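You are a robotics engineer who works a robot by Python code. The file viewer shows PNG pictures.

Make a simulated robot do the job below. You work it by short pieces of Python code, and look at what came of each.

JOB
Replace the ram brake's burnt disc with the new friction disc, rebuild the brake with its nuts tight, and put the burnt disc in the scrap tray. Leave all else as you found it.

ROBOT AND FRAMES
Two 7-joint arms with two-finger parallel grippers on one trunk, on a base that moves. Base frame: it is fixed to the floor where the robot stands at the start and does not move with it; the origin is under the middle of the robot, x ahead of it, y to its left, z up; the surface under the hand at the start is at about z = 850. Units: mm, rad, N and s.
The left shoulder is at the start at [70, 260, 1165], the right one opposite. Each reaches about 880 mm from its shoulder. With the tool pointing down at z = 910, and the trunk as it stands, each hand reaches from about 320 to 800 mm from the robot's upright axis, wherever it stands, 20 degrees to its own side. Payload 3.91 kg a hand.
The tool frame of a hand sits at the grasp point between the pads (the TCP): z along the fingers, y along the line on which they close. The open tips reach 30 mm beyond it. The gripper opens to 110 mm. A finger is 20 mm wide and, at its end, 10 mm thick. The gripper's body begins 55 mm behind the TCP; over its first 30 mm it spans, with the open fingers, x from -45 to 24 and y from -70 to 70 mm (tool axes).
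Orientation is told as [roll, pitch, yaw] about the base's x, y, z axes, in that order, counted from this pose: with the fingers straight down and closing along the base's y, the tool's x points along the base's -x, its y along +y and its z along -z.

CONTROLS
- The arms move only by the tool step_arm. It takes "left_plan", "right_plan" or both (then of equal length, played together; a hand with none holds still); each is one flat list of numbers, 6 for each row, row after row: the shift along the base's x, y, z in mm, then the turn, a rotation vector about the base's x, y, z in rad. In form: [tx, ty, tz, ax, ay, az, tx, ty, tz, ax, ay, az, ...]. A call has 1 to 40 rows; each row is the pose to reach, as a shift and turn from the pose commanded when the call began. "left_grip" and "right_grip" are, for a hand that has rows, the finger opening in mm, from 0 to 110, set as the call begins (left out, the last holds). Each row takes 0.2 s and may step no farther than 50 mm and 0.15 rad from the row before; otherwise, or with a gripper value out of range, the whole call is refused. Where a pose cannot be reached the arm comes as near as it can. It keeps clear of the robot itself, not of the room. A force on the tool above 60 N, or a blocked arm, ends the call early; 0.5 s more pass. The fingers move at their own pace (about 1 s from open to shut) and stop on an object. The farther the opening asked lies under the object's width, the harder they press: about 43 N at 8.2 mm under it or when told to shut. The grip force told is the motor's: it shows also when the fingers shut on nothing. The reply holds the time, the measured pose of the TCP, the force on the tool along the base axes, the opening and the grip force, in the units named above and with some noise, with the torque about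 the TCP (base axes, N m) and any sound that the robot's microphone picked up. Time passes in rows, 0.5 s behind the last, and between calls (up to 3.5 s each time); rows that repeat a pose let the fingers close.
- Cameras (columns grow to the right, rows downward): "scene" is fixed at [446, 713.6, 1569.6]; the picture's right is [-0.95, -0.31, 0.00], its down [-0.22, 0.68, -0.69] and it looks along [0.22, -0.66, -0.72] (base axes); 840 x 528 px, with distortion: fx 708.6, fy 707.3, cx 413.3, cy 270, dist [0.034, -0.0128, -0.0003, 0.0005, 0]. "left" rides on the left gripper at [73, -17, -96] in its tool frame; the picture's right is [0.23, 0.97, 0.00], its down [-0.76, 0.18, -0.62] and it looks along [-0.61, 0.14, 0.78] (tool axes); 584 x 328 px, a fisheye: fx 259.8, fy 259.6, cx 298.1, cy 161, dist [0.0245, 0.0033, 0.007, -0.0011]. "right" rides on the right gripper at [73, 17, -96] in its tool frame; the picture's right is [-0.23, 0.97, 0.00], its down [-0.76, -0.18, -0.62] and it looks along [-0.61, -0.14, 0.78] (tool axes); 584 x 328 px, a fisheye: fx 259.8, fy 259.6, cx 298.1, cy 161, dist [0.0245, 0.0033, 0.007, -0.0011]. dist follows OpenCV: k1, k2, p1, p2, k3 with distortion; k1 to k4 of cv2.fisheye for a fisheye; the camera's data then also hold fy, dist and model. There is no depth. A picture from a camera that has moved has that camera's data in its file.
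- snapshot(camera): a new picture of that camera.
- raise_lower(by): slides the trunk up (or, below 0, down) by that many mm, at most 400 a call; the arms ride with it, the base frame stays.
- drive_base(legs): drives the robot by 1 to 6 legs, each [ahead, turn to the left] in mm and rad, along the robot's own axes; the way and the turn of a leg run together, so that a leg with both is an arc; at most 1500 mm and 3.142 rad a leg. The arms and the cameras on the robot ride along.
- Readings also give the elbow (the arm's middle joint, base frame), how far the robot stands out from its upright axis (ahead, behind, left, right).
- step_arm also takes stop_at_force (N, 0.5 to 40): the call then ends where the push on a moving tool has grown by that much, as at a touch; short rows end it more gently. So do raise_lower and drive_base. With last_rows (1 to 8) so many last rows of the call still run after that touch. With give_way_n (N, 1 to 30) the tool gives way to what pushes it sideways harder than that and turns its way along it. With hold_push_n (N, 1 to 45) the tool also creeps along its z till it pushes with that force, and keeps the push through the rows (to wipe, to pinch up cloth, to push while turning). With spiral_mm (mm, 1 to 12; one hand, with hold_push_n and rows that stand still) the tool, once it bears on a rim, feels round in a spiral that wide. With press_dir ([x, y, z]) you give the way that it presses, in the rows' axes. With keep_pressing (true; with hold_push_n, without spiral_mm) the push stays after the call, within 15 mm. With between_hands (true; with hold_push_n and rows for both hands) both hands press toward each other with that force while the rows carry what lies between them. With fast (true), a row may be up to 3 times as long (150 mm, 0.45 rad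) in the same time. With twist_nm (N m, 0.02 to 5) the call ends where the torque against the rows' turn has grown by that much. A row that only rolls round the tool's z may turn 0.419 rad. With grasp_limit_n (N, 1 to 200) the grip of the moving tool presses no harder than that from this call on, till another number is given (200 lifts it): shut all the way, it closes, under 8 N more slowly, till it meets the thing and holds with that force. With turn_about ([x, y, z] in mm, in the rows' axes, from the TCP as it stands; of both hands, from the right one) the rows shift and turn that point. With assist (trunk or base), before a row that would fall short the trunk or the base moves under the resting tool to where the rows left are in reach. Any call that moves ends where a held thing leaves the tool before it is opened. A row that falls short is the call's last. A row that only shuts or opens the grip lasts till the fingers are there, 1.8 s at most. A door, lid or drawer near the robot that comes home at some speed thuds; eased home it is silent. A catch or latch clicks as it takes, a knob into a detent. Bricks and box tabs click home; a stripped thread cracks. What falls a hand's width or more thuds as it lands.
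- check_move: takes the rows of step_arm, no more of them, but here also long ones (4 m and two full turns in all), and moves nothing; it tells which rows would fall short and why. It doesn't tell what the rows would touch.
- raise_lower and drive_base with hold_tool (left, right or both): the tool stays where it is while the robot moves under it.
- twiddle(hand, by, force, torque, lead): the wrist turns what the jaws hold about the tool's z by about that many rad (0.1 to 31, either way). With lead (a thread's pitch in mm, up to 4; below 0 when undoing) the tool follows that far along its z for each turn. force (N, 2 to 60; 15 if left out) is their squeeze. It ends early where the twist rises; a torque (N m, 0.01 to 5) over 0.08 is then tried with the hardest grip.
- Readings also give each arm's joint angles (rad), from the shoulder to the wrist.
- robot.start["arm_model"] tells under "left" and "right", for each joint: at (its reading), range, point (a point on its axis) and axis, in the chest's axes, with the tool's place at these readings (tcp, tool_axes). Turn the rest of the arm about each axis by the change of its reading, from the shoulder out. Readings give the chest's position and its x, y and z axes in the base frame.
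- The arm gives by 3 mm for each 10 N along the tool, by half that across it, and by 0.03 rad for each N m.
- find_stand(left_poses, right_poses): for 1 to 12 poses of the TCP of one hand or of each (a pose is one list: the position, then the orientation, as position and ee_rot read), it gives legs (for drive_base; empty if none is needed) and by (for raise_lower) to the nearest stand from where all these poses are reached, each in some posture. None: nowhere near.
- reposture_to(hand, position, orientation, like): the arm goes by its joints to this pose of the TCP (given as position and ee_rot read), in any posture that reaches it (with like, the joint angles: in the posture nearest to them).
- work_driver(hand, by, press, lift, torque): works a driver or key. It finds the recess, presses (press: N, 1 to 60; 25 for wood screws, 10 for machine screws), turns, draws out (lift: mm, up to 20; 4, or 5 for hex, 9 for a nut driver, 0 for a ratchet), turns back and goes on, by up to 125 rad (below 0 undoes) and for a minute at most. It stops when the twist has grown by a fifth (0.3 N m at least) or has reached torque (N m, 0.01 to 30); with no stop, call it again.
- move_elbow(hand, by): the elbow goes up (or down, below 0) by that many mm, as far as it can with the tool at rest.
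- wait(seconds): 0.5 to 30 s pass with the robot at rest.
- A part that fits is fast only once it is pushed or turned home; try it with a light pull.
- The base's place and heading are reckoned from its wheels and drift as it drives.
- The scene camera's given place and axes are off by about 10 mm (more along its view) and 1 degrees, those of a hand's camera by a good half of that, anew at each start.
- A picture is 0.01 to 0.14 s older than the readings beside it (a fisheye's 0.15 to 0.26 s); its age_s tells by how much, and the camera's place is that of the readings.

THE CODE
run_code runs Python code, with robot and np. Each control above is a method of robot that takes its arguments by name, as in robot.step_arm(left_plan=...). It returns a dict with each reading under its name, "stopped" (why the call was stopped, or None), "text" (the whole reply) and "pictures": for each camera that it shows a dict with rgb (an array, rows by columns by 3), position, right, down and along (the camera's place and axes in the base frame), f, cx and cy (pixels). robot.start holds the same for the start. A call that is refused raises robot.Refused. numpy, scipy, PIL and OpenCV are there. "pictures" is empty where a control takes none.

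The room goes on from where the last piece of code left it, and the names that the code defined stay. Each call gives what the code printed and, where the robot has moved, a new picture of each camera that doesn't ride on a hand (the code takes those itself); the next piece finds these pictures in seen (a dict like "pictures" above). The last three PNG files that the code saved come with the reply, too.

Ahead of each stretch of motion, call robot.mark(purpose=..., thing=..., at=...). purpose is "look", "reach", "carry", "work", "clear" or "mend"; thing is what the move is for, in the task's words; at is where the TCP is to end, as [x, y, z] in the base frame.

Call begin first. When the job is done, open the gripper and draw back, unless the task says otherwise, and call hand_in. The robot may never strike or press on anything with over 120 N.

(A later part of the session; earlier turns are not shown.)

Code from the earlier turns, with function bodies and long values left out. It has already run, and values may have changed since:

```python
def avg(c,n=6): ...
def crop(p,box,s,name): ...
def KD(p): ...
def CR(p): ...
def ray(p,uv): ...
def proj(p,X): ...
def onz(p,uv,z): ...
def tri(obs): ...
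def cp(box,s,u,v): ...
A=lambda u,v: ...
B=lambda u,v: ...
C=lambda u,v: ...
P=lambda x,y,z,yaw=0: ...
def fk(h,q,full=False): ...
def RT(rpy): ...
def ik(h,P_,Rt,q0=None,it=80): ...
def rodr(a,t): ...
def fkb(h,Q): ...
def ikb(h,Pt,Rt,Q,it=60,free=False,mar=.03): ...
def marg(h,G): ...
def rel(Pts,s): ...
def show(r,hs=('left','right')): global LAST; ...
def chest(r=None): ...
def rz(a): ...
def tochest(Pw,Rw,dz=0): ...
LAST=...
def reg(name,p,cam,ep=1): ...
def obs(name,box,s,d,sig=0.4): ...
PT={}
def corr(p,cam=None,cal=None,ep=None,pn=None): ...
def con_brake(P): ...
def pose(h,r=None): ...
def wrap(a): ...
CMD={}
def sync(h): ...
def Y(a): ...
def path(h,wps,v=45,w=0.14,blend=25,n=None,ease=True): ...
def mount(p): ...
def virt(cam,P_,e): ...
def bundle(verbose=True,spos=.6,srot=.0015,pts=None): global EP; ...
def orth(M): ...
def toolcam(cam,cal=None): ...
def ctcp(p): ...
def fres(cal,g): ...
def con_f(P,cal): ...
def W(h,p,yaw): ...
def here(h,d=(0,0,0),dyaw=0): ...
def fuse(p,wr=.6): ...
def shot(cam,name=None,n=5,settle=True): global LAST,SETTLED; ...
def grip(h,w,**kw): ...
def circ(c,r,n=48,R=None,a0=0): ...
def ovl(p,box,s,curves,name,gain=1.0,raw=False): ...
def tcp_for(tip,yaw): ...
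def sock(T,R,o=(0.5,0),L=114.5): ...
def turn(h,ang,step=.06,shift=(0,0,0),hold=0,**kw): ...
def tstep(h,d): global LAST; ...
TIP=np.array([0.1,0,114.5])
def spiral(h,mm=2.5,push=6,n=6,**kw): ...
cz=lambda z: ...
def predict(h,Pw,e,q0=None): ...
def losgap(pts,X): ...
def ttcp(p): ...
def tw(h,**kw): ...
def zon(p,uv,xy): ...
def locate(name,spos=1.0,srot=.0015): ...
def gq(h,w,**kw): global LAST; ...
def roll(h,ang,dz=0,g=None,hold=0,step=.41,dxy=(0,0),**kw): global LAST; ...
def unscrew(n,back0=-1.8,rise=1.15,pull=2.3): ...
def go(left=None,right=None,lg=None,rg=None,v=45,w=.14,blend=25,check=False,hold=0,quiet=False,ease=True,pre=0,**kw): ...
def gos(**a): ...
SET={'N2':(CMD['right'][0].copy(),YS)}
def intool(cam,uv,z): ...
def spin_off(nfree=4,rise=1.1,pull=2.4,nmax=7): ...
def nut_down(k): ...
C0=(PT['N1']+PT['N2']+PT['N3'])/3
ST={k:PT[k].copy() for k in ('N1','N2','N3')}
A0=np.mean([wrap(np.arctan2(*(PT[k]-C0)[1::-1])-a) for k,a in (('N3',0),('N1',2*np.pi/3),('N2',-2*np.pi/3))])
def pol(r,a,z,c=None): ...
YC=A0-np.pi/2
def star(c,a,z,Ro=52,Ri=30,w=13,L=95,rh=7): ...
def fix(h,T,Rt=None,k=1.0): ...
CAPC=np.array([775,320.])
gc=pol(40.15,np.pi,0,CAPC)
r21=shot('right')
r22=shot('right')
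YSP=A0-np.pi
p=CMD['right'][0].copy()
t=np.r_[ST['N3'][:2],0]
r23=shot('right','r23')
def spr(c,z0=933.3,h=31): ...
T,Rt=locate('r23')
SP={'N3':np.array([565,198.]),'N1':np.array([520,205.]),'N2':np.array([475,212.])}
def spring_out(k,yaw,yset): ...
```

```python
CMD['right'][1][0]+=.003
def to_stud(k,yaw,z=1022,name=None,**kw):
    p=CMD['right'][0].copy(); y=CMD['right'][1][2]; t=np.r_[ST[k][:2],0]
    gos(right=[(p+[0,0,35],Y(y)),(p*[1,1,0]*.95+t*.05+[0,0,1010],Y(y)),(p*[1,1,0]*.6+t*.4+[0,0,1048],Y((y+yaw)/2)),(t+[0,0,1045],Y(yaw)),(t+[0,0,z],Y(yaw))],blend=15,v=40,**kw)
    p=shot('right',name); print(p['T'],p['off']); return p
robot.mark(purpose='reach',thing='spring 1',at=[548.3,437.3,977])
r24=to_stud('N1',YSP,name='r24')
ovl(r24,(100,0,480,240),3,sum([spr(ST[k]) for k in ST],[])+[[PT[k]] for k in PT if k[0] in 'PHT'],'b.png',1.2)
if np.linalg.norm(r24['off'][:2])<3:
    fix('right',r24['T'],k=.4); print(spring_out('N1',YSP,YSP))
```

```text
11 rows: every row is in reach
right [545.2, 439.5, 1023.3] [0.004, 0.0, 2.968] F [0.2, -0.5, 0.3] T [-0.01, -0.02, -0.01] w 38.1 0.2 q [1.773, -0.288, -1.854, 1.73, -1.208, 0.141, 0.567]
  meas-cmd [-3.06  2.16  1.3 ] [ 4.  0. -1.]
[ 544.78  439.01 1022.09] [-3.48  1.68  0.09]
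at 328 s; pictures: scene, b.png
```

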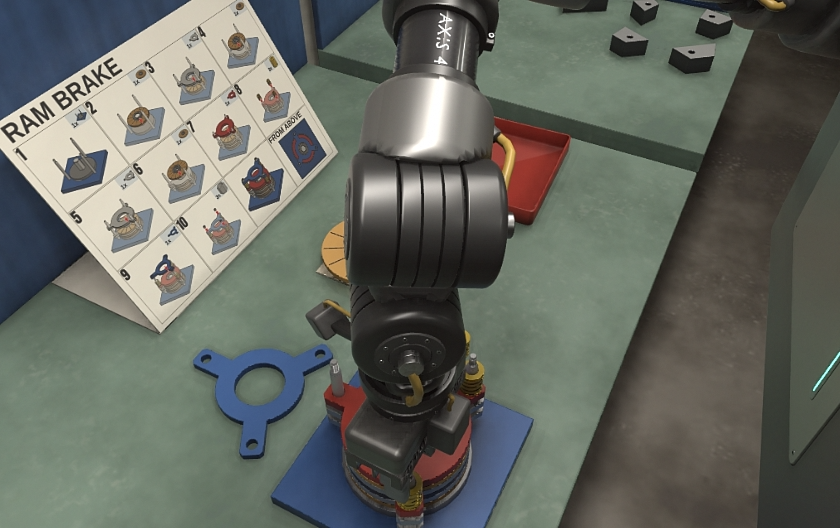

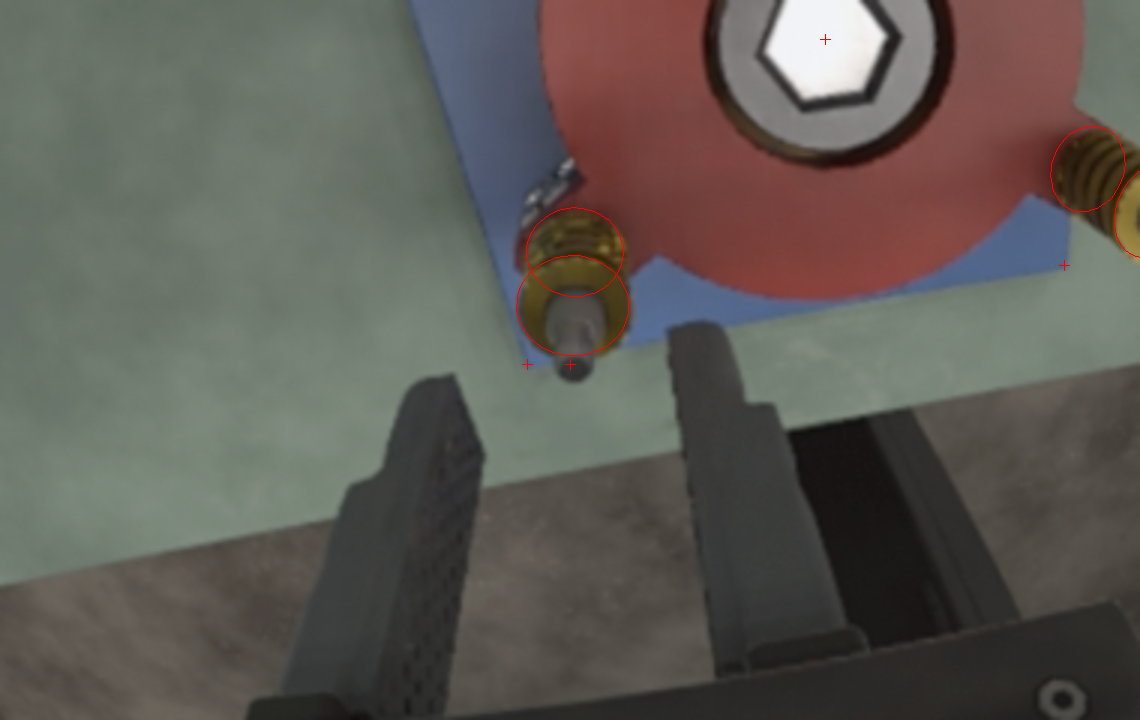

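```python
obs('r24',(100,0),3,dict(T1=(574,369),PNL=(527,367),PNR=(1067,267),HX=(829,43,.6)),.35)
T,Rt=locate('r24'); fix('right',T,k=.75)
ok=spring_out('N1',YSP,YSP); print(ok)
if ok:
    robot.mark(purpose='reach',thing='spring 2',at=[524.7,300.8,977])
    r25=to_stud('N2',YSP,name='r25')
    ovl(r25,(100,0,480,240),3,sum([spr(ST[k]) for k in ['N2']],[])+[[PT[k]] for k in PT if k[0] in 'PHT'],'b.png',1.2)
```

```text
r24 shift [ 0.62  0.43 -1.07] res [-0.3 -0.1  0.7 -0.1 -0.2  0.4 -0.2 -0.3] TCP [ 545.37  439.36 1021.02] vs cmd [-2.89  2.02 -0.98]
right [548.4, 436.6, 978.7] [0.006, 0.0, 2.968] F [0.6, 0.5, -0.1] T [0.0, -0.02, 0.03] w 38.1 0.2 q [1.702, -0.3, -1.943, 1.688, -1.152, 0.08, 0.534]
  meas-cmd [ 0.14 -0.74  1.7 ] [ 6.  0. -1.]
  grip 23.9 12.6 F [0.2, 1.2, 0.4] T [0.06, -0.02, 0.0]  t 331.3
right [549.9, 436.3, 1037.7] [0.006, -0.002, 2.966] F [0.2, 0.1, -0.4] T [-0.01, 0.03, 0.02] w 23.9 12.2 q [1.81, -0.272, -1.834, 1.737, -1.213, 0.176, 0.562]
  meas-cmd [ 1.64 -1.04  0.7 ] [ 6. -2. -3.]
11 rows: every row is in reach
right [522.2, 201.7, 904.3] [0.002, 0.0, 2.967] F [0.1, 0.1, 0.1] T [-0.01, -0.03, 0.0] w 23.9 12.4 q [1.51, 0.297, -2.077, 2.162, -1.157, -0.333, 0.363]
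  meas-cmd [ 2.2 -3.3  1.3] [ 2.  0. -2.]
STOPPED: stopped in row 7 (right hand): the force on the tool changed by as much as was asked; the commanded pose now lies on the row's line, as far along as the tool got
right [520.8, 204.8, 891.9] [0.002, 0.0, 2.967] F [-0.6, -0.2, 1.4] T [-0.03, 0.0, -0.03] w 23.9 12.2 q [1.48, 0.29, -2.084, 2.135, -1.148, -0.353, 0.342]
  grip 38.0 0.1 F [-0.8, -0.2, -0.2] T [0.0, -0.03, 0.01]  t 339.2
set [520.9  203.51 891.45]
True
8 rows: every row is in reach
right [524.7, 298.3, 1020.7] [0.004, 0.0, 2.967] F [0.9, 0.1, 0.7] T [-0.03, 0.03, 0.04] w 38.0 0.1 q [1.778, 0.054, -1.88, 2.185, -1.211, 0.005, 0.651]
  meas-cmd [ 0.04 -2.5  -1.3 ] [ 4.  0. -2.]
[ 524.98  298.63 1020.26] [ 0.32 -2.17 -1.74]
at 342 s; pictures: scene, a.png, b.png
```

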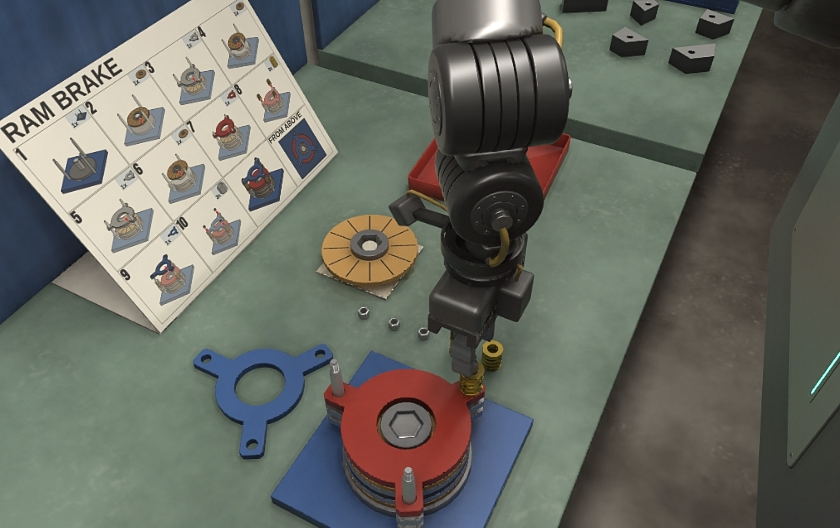

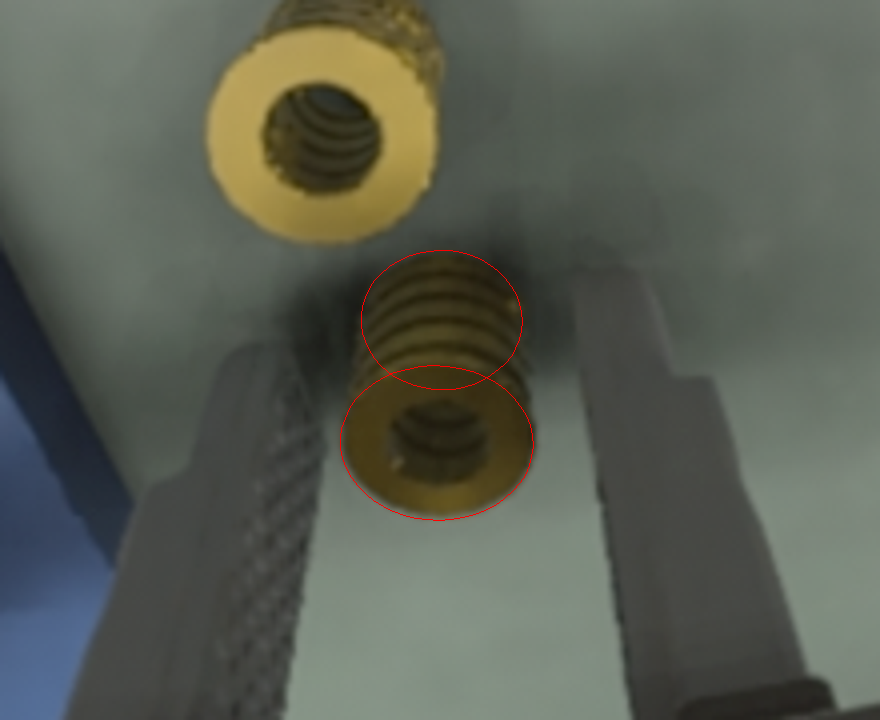

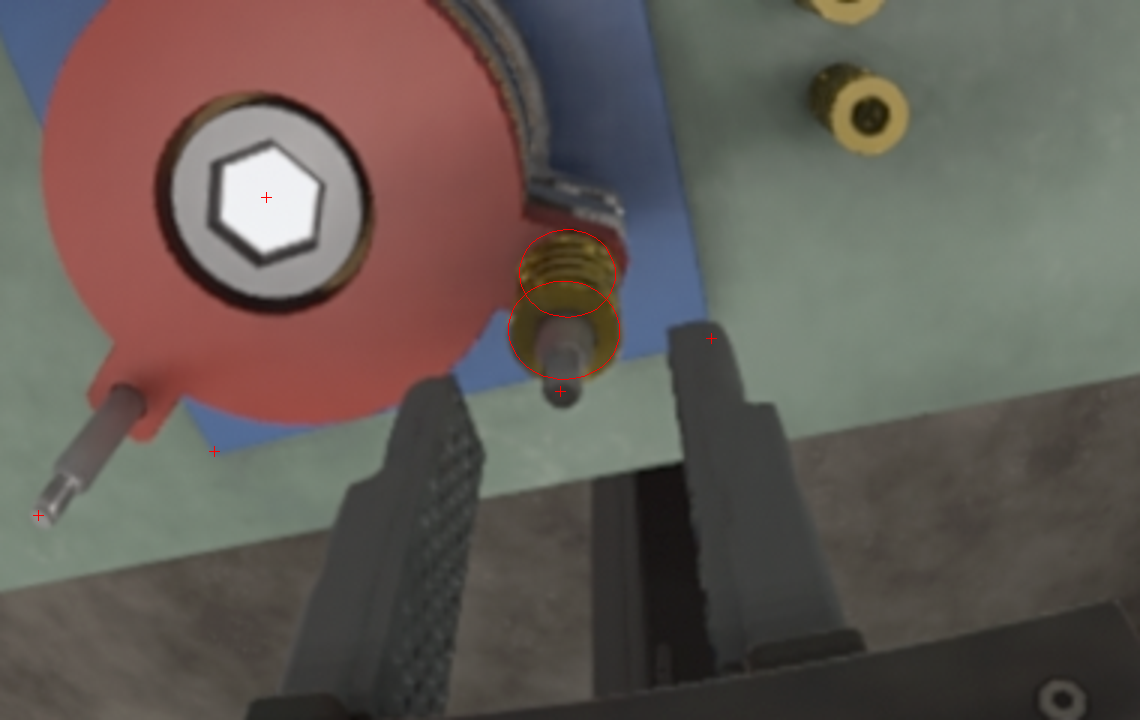

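```python
obs('r25',(100,0),3,dict(T2=(562,393),T1=(43,516,.6),PNL=(216,454),HX=(268,202,.5)),.35)
T,Rt=locate('r25'); fix('right',T,k=.55)
ok=spring_out('N2',YSP,YSP); print(ok); print(LAST['chest position'],LAST['left_position'])
s26=shot('scene'); l26=shot('left')
crop(s26,(300,330,520,528),6,'b.png'); crop(l26,(110,40,260,200),8,'c.png')
```

```text
r25 shift [ 0.73 -0.03  0.7 ] res [-0.1  0.3 -0.3  0.2  0.2 -0.4  0.1 -0.4] TCP [ 525.81  298.58 1020.89] vs cmd [ 1.15 -2.22 -1.11]
right [526.5, 300.2, 976.5] [0.002, 0.0, 2.967] F [-0.3, -0.2, 0.4] T [0.03, -0.01, 0.03] w 38.0 0.1 q [1.677, 0.033, -1.946, 2.128, -1.201, -0.099, 0.607]
  meas-cmd [ 1.84 -0.6  -0.5 ] [ 2.  0. -2.]
  grip 24.1 12.5 F [-0.1, -0.6, -0.3] T [0.01, -0.01, -0.02]  t 345.1
right [525.5, 299.6, 1037.1] [0.004, 0.0, 2.966] F [0.6, 0.0, -0.7] T [-0.01, 0.0, -0.02] w 24.1 12.4 q [1.801, 0.061, -1.841, 2.197, -1.232, 0.042, 0.665]
  meas-cmd [ 0.84 -1.2   0.1 ] [ 4.  0. -3.]
8 rows: every row is in reach
right [474.5, 211.7, 902.7] [0.004, 0.0, 2.966] F [0.3, 0.4, -1.0] T [0.03, 0.0, -0.03] w 24.1 12.3 q [1.499, 0.209, -2.115, 2.299, -1.182, -0.414, 0.578]
  meas-cmd [-0.5 -0.3 -0.3] [ 4.  0. -3.]
STOPPED: stopped in row 7 (right hand): the force on the tool changed by as much as was asked; the commanded pose now lies on the row's line, as far along as the tool got
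right [475.8, 211.2, 891.0] [0.004, 0.0, 2.966] F [-1.2, -0.1, 0.6] T [-0.01, -0.02, 0.0] w 24.1 12.4 q [1.468, 0.215, -2.124, 2.265, -1.175, -0.435, 0.543]
  grip 38.0 0.1 F [-0.5, -0.3, 0.8] T [0.02, 0.0, 0.03]  t 352.7
set [474.81 211.25 890.22]
True
[168.1, 364.4, 1301.5] [713.7, 635.2, 1056.4]
at 353 s; pictures: scene, a.png, b.png, c.png
```

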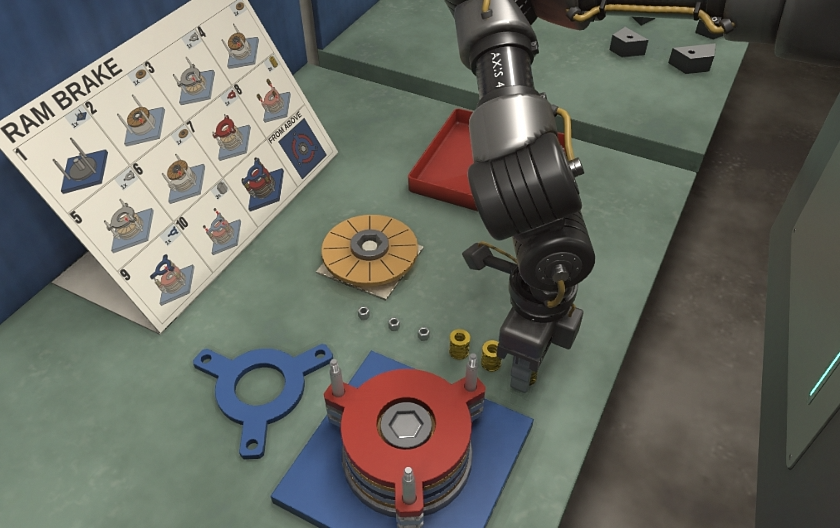

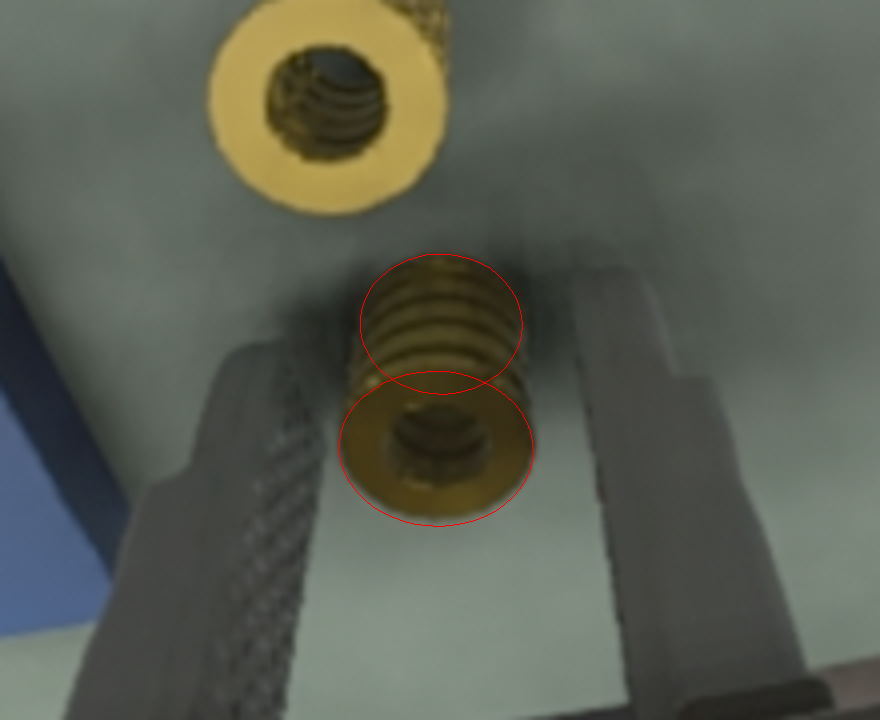

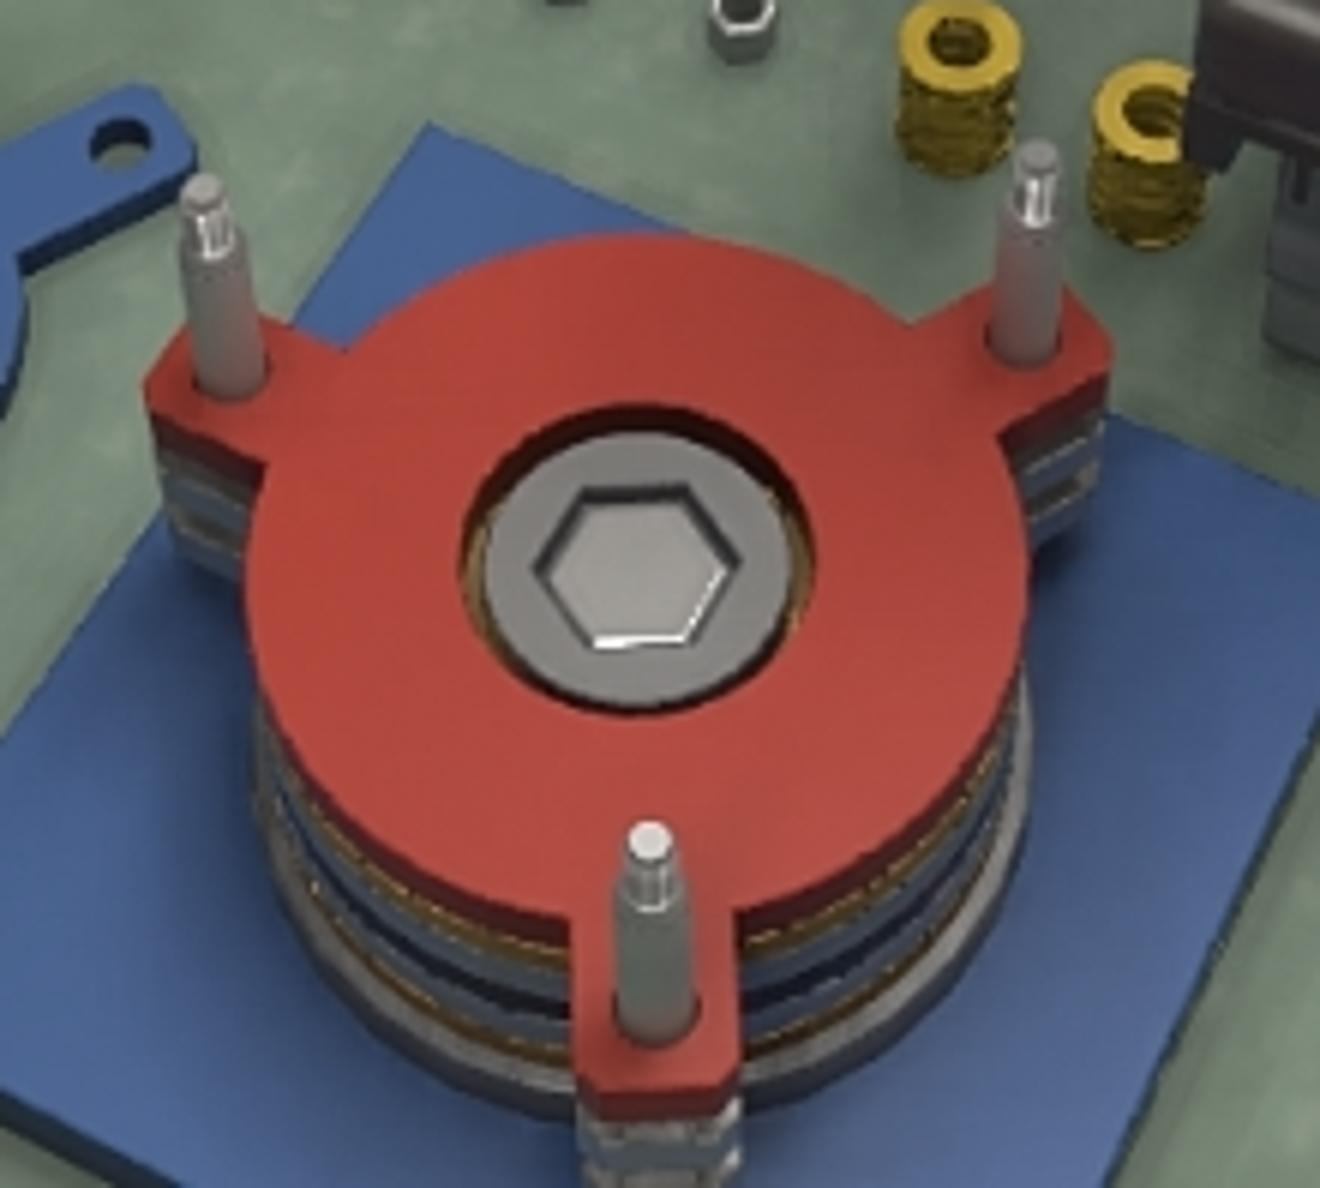

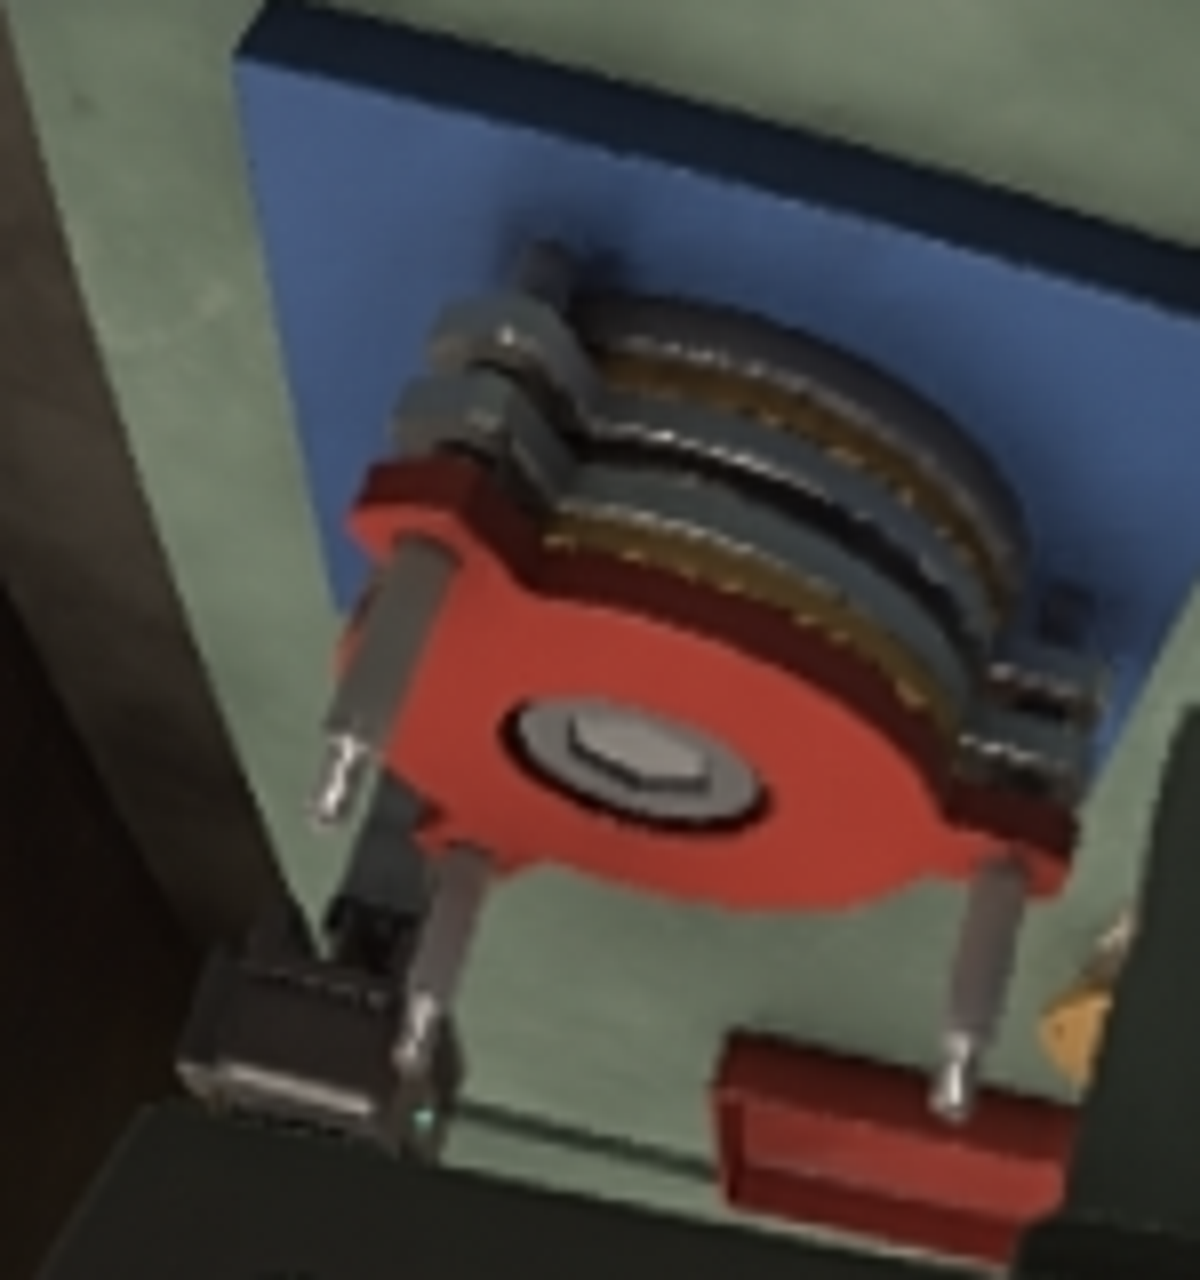

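```python
TILT=-0.26
def earpose(h,c,zt,rt=77.0,back=0,up=0):
    a=2*np.pi/3 if h=='left' else -2*np.pi/3
    yaw=A0+a-np.pi
    e=np.array([0,TILT,yaw]); R=RT(e); tip=pol(rt,a,zt,c)
    return tip-R@[0,0,30+back]+[0,0,up],e
CAPC=(SET['cap'][0]-pol(40.15,np.pi,0,(0,0)))[:2]+[.8,.6]; print(CAPC)
for h in ('left','right'):
    q=None
    for c,zt,dz in ((C0,908,0),(CAPC,908,0),(CAPC,908,-30)):
        P_,e=earpose(h,c,zt+dz); q,err,pts=predict(h,P_,e,q0=q if q is not None else [1.6,0.1,-2,2,-1.1,0,2.5]); print(h,P_,e,q,round(err,1),'elbow',pts[3].round(),'wrist',pts[5].round())
lp=[list(map(float,np.r_[earpose('left',c,908)])) for c in (C0,CAPC)]; rp=[list(map(float,np.r_[earpose('right',c,908)])) for c in (C0,CAPC)]
print(robot.find_stand(left_poses=lp,right_poses=rp)['text'])
print(CMD)
```

```text
[772.45 321.8 ]
left [546.68 441.71 936.99] [ 0.   -0.26 -1.22] [ 1.57  0.34 -2.05  2.24 -0.96 -0.45  2.17] 0.0 elbow [ 622.  702. 1286.] wrist [ 530.  488. 1121.]
left [743.31 401.34 936.99] [ 0.   -0.26 -1.22] [ 1.57  0.23 -2.    1.48 -0.88  0.02  1.66] 0.0 elbow [ 629.  660. 1290.] wrist [ 727.  447. 1121.]
left [743.31 401.34 906.99] [ 0.   -0.26 -1.22] [ 1.52  0.22 -2.02  1.43 -0.85  0.    1.63] 0.0 elbow [ 628.  655. 1269.] wrist [ 727.  447. 1091.]
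right [521.51 297.16 936.99] [ 0.   -0.26 -5.41] [ 1.57  0.12 -2.04  2.24 -1.07 -0.52  2.66] 0.0 elbow [ 602.   63. 1285.] wrist [ 490.  260. 1121.]
right [718.14 256.79 936.99] [ 0.   -0.26 -5.41] [ 1.58  0.27 -2.    1.61 -0.91 -0.11  1.96] 0.0 elbow [ 592.    7. 1291.] wrist [ 687.  219. 1121.]
right [718.14 256.79 906.99] [ 0.   -0.26 -5.41] [ 1.52  0.26 -2.02  1.56 -0.87 -0.13  1.92] 0.0 elbow [ 592.   12. 1270.] wrist [ 687.  219. 1091.]
legs: []
by: 0.0
{'left': [array([ 715.,  635., 1060.]), array([ 0.  , -0.5 , -1.55])], 'right': [array([475.  , 212.  , 891.01]), array([ 0.  ,  0.  , -3.31])]}
at 353 s; pictures: scene
```

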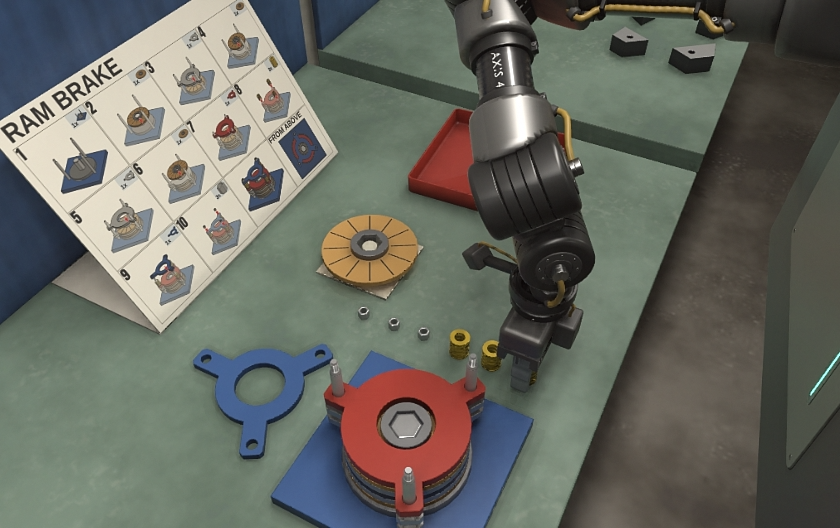

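```python
robot.mark(purpose='carry',thing='socket wrench back to its block',at=[858,648.3,969])
CMD['left'][0]=CMD['left'][0]+[-.5,.4,-2.5]; CMD['left'][1]=CMD['left'][1]+[.003,.003,-.001]
BHt=np.r_[PT['BH'][:2],0]; print(PT['BH'])
p=CMD['right'][0].copy(); Pr,er=earpose('right',C0,908,up=95)
gos(left=[(np.array([800,643,1055.]),np.array([0,-.15,-1.68])),(BHt+[0,0,1040],Y(-1.733)),(BHt+[0,0,1012],Y(-1.733))],
    right=[(p+[0,0,45],Y(YSP)),(p+[15,15,135],np.array([0,-.08,-4.1])),(Pr+[0,0,15],er+[0,0,.15]),(Pr,er)],blend=15)
l27=shot('left','l27'); print(l27['T'],l27['off'])
T9,R9=l27['T'],l27['Rt']
ovl(l27,(250,15,350,115),10,sock(T9,R9,TIP[:2])[:1]+[(circ(PT['BH'],11.7),'yellow')]+[([PT[k]],'yellow') for k in ('BA','BB','BC','BS')],'a.png',1.3)
```

```text
[857.96 648.53 889.1 ]
18 rows: every row is in reach
left [855.6, 646.8, 1011.6] [-0.002, 0.006, -1.733] F [-1.1, -0.3, -1.2] T [-0.01, 0.03, 0.0] w 17.3 43.1 q [1.73, 0.302, -2.248, 0.871, -1.164, 0.508, 0.51]
right [523.5, 297.1, 1031.4] [-0.002, -0.262, 0.872] F [0.2, -1.0, -1.3] T [-0.01, -0.02, 0.04] w 38.0 0.1 q [1.822, 0.131, -1.904, 2.388, -1.112, -0.291, 2.843]
  meas-cmd [-2.36 -1.73 -0.4 ] [-2.  6.  0.]
  meas-cmd [ 1.99 -0.06 -0.59] [-2. -2. -3.]
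[ 856.22  646.69 1011.73] [-1.74 -1.84 -0.27]
at 358 s; pictures: scene, a.png
```

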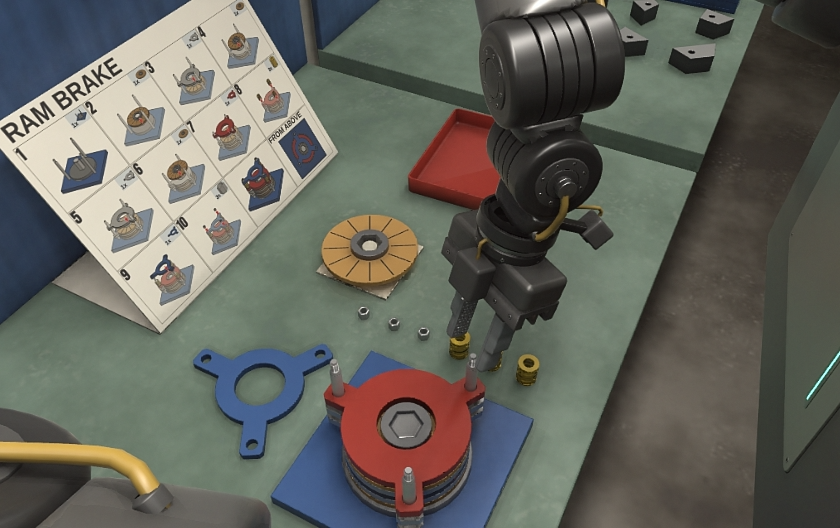

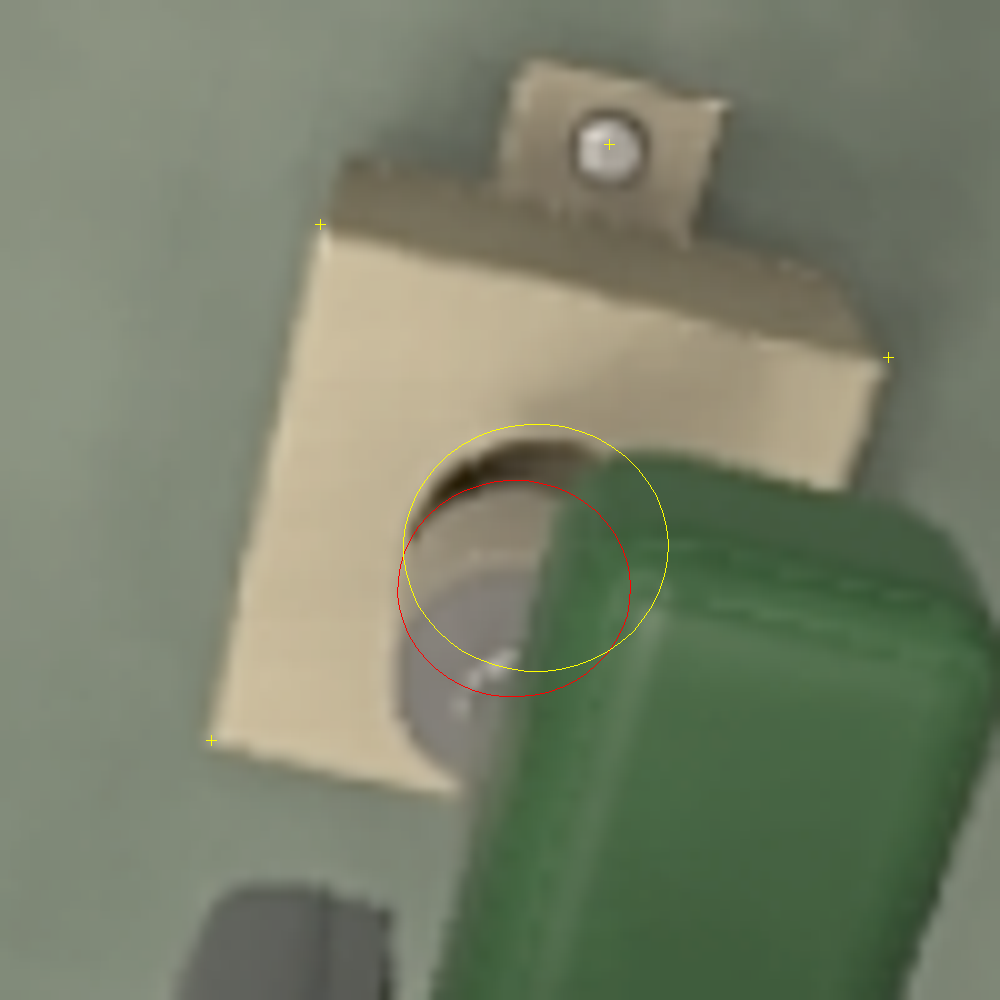

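```python
obs('l27',(250,15),10,dict(BB=(319,233),BA=(209,745),BC=(888,365),BS=(609,150)),.3)
T,Rt=locate('l27'); tip=T+Rt@TIP; d=(PT['BH']-tip)*[1,1,0]; print(tip,d)
CMD['left'][0]=CMD['left'][0]-d*.85
r=go(left=[(BHt+[0,0,1006],Y(-1.733)),(BHt+[0,0,964],Y(-1.733))],v=4,blend=1,stop_at_force=4,ease=False)
```

```text
l27 shift [ 0.08  0.54 -0.13] res [ 0.1 -0.3  0.2  0.3 -0.1 -0.1 -0.1  0. ] TCP [ 856.31  647.25 1011.59] vs cmd [-1.65 -1.28 -0.41]
[856.17 647.98 897.09] [ 1.79  0.55 -0.  ]
STOPPED: stopped in row 13 (left hand): the force on the tool changed by as much as was asked; the commanded pose now lies on the row's line, as far along as the tool got
left [859.4, 649.2, 970.1] [-0.002, 0.006, -1.733] F [0.5, -0.7, -2.4] T [0.0, 0.02, 0.01] w 17.3 42.6 q [1.653, 0.286, -2.229, 0.794, -1.145, 0.485, 0.475]
at 361 s; pictures: scene
```

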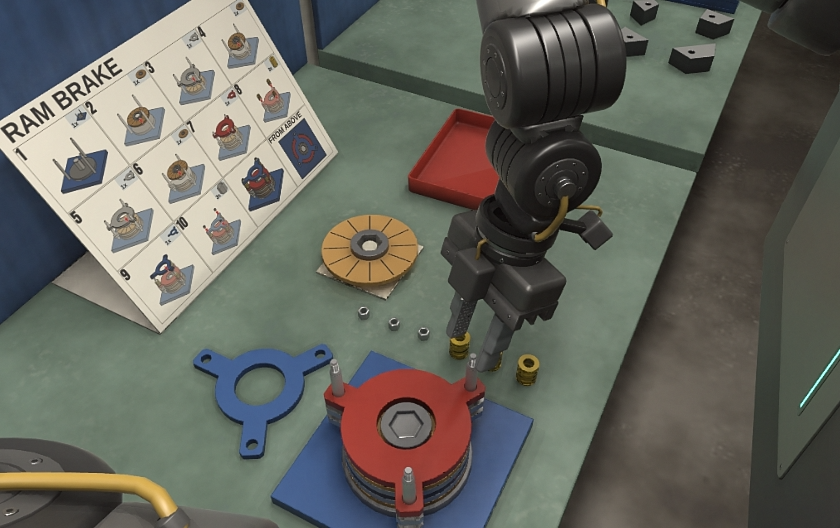

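```python
robot.mark(purpose='clear',thing='socket wrench',at=[858,648,1035])
gq('left',40)
l28=shot('left'); crop(l28,(180,20,440,240),3,'c.png')
CMD['left'][0]=CMD['left'][0]+[1,.5,0]; CMD['left'][1]=CMD['left'][1]+[-.001,.003,0]
p=CMD['left'][0].copy(); Pl,el=earpose('left',C0,908,up=95)
robot.mark(purpose='reach',thing='plate pack (red plate, top disc, upper steel plate), by two ears',at=[float(v) for v in earpose('left',C0,908)[0]])
gos(left=[(p+[0,0,70],Y(-1.733)),(np.array([700,560,1070.]),np.array([0,-.13,-1.45])),(Pl+[0,0,18],el),(Pl,el)],blend=15,v=40)
l29=shot('left','l29'); r29=shot('right','r29'); print(l29['off'],r29['off'])
lm=[[PT[k]] for k in PT if k[0] in 'PT' or k=='HX']
ovl(l29,(100,0,480,240),4,[(c,'cyan') for c in star(C0,A0,933.3,Ro=66,L=94,rh=6.5)]+lm,'a.png',1.2)
ovl(r29,(100,0,480,240),4,[(c,'cyan') for c in star(C0,A0,933.3,Ro=66,L=94,rh=6.5)]+lm,'b.png',1.2)
```

```text
grip 40.6 0.1 F [-0.5, 0.6, -0.7] T [0.04, 0.0, -0.04]  t 361.7
14 rows: every row is in reach
left [546.4, 442.5, 1031.4] [0.003, -0.259, -1.22] F [0.2, 0.5, 0.3] T [0.01, 0.03, -0.03] w 40.6 0.2 q [1.745, 0.37, -1.805, 2.398, -1.166, -0.208, 2.391]
  meas-cmd [-0.28  0.79 -0.59] [ 3.  1. -0.]
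[-0.28  0.43  0.2 ] [ 1.56  0.15 -1.32]
at 366 s; pictures: scene, c.png, a.png, b.png
```

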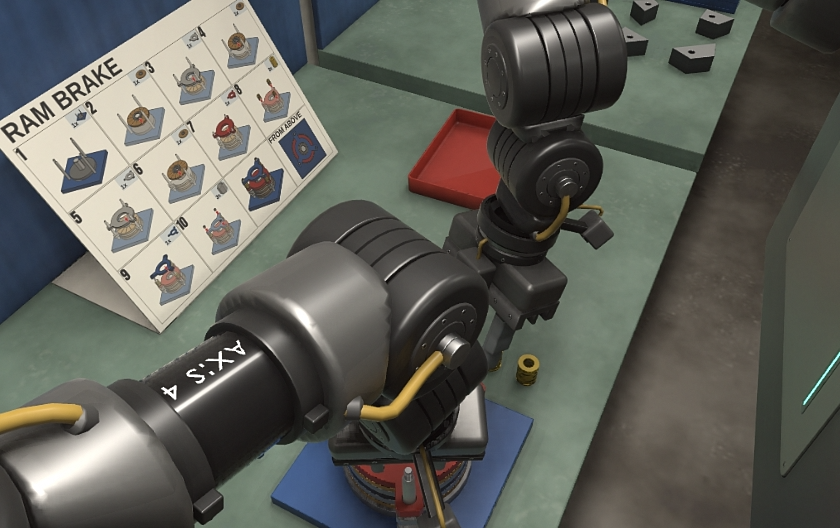

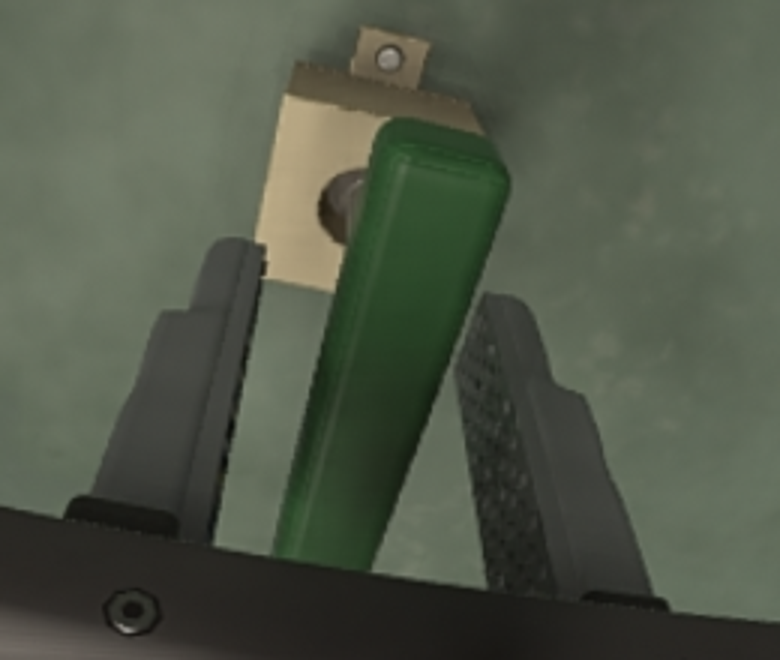

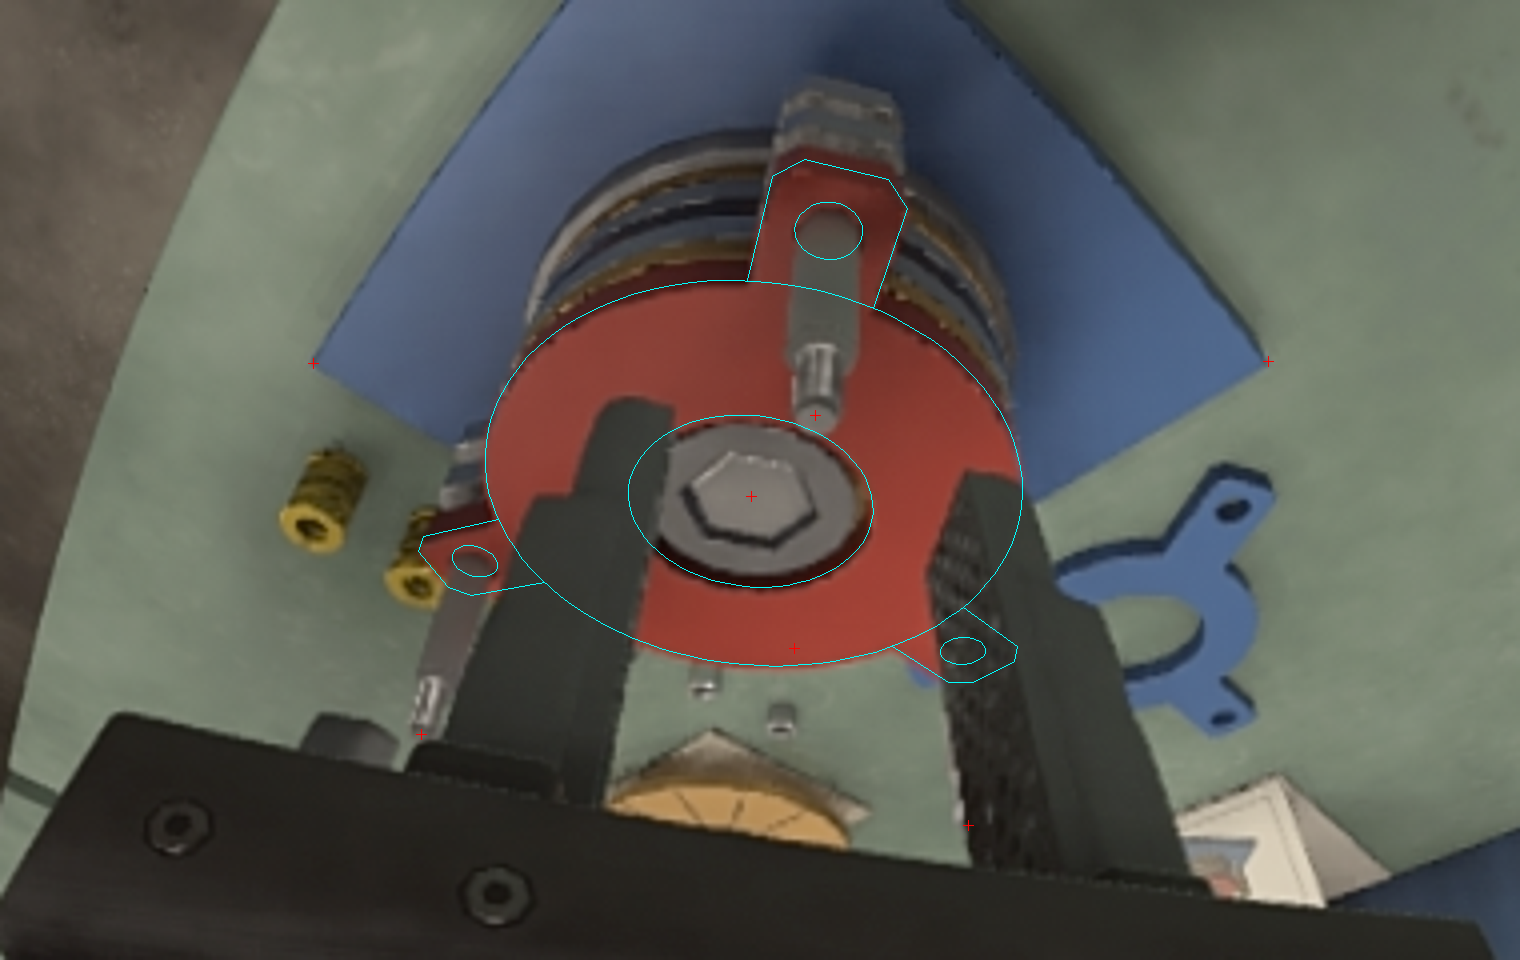

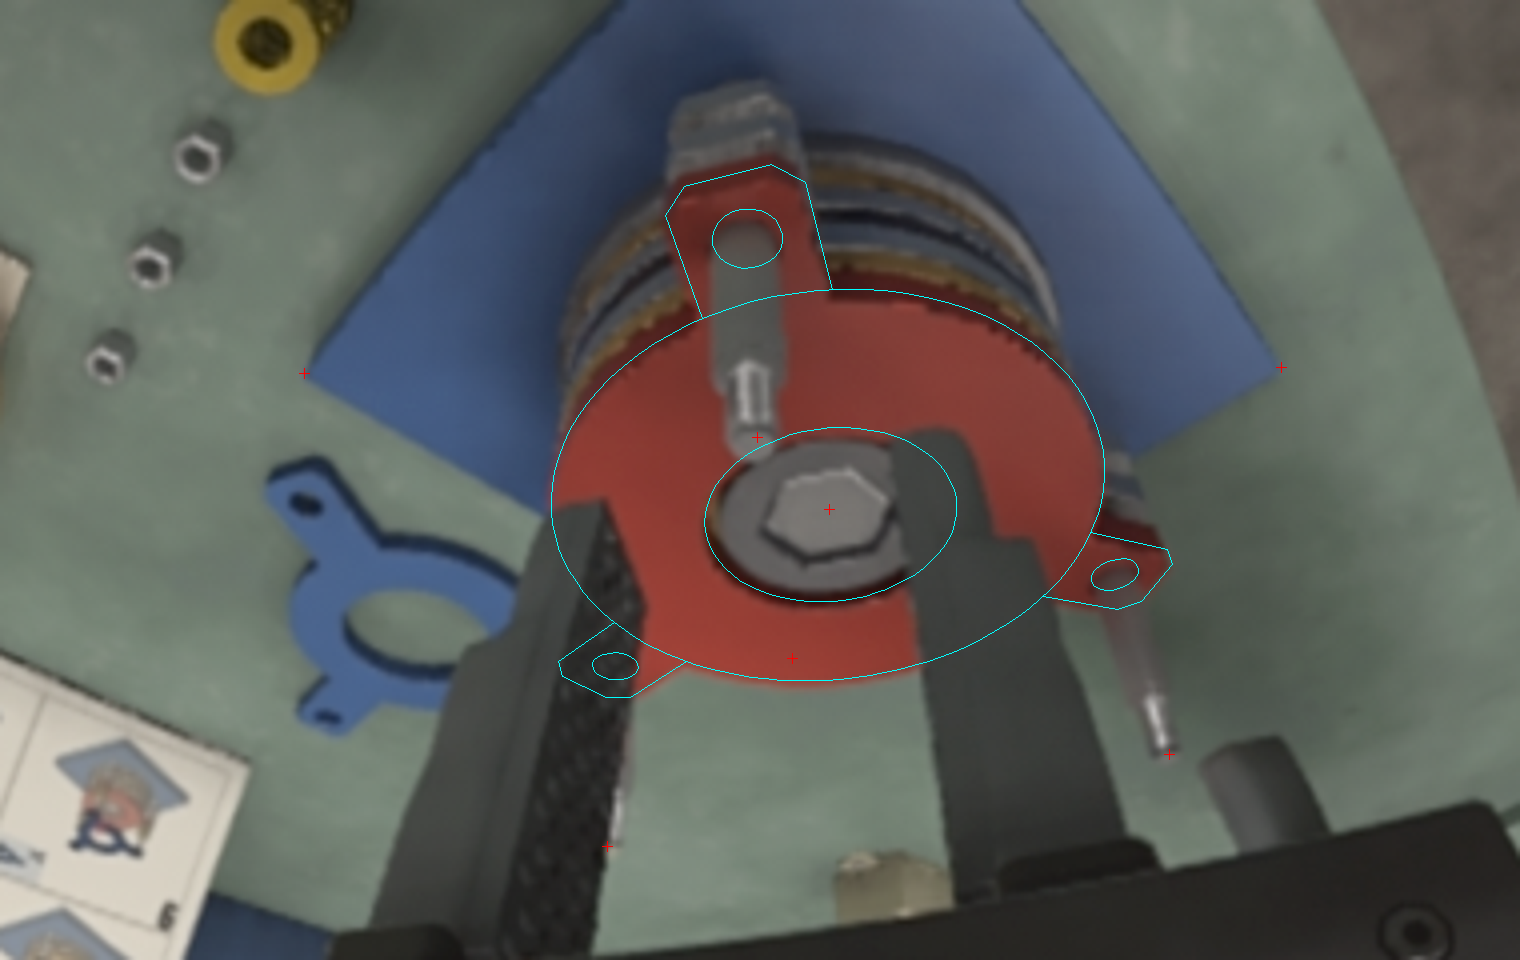

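```python
obs('l29',(100,0),4,dict(T1=(816,416),T2=(424,733,.7),PNR=(314,364),PFL=(1270,364),HX=(750,497,.5)),.35)
obs('r29',(100,0),4,dict(T2=(752,443),T1=(1165,754,.7),PFR=(302,376),PNL=(1281,371),HX=(827,512,.5)),.35)
Tl,_=locate('l29'); Tr,_=locate('r29')
fix('left',Tl,k=.6); fix('right',Tr,k=.6)
Pl,el=earpose('left',C0,908.5); Pr,er=earpose('right',C0,908.5)
gos(left=[(Pl+[0,0,22],el)],right=[(Pr+[0,0,22],er)],v=20)
go(left=[(Pl,el)],right=[(Pr,er)],v=4.5,stop_at_force=6,ease=False)
l30=shot('left','l30'); r30=shot('right','r30'); print(l30['off'],r30['off'])
def earline(a,z):
    Z=rz(A0+a); return np.array([[64.7,13,0],[89,13,0],[94,8,0],[94,-8,0],[89,-13,0],[64.7,-13,0]])@Z.T+cz(z)
for p,a,n in ((l30,2*np.pi/3,'a.png'),(r30,-2*np.pi/3,'b.png')):
    ovl(p,(150,0,450,240),5,[(earline(a,z),c) for z,c in ((933.5,'cyan'),(915.5,'lime'),(905.5,'white'),(897.5,'yellow'))]+lm,n,1.3)
```

```text
l29 shift [ 0.05 -0.03 -0.09] res [ 0.   0.2 -0.3  0.2 -0.  -0.1 -0.3 -0.3  0.5 -0.1] TCP [ 546.38  442.11 1032.04] vs cmd [-0.3   0.4   0.05]
r29 shift [-0.81  0.38 -0.57] res [ 0.1 -0.2  0.2  0.5  0.1  0.1 -0.3 -0.3 -0.1  0.1] TCP [ 522.26  297.67 1030.1 ] vs cmd [ 0.75  0.51 -1.89]
6 rows: every row is in reach
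left [545.4, 440.7, 960.2] [0.004, -0.259, -1.22] F [-0.3, -0.2, -0.5] T [0.0, 0.01, 0.0] w 40.6 0.0 q [1.546, 0.365, -1.895, 2.292, -1.126, -0.407, 2.238]
right [523.2, 296.9, 958.5] [-0.001, -0.259, 0.876] F [0.5, 0.9, -1.2] T [-0.03, -0.01, -0.02] w 38.0 0.1 q [1.627, 0.124, -2.002, 2.286, -1.101, -0.471, 2.716]
  meas-cmd [-1.28 -1.01  0.71] [ 4.  1. -0.]
  meas-cmd [ 1.69 -0.26 -0.99] [-1.  1.  1.]
left [546.3, 441.0, 937.0] [0.003, -0.259, -1.22] F [-0.2, 0.0, -0.1] T [0.01, -0.01, 0.0] w 40.6 0.0 q [1.485, 0.367, -1.913, 2.25, -1.108, -0.454, 2.182]
right [522.5, 297.6, 938.2] [-0.001, -0.259, 0.876] F [-0.1, -0.3, 0.5] T [0.02, 0.03, 0.01] w 38.0 0.1 q [1.567, 0.126, -2.026, 2.248, -1.089, -0.518, 2.669]
  meas-cmd [-0.38 -0.71 -0.49] [ 3.  1. -0.]
  meas-cmd [0.99 0.44 0.71] [-1.  1.  1.]
[-0.49 -0.81 -0.06] [ 0.91 -0.31  0.06]
at 369 s; pictures: scene, a.png, b.png
```

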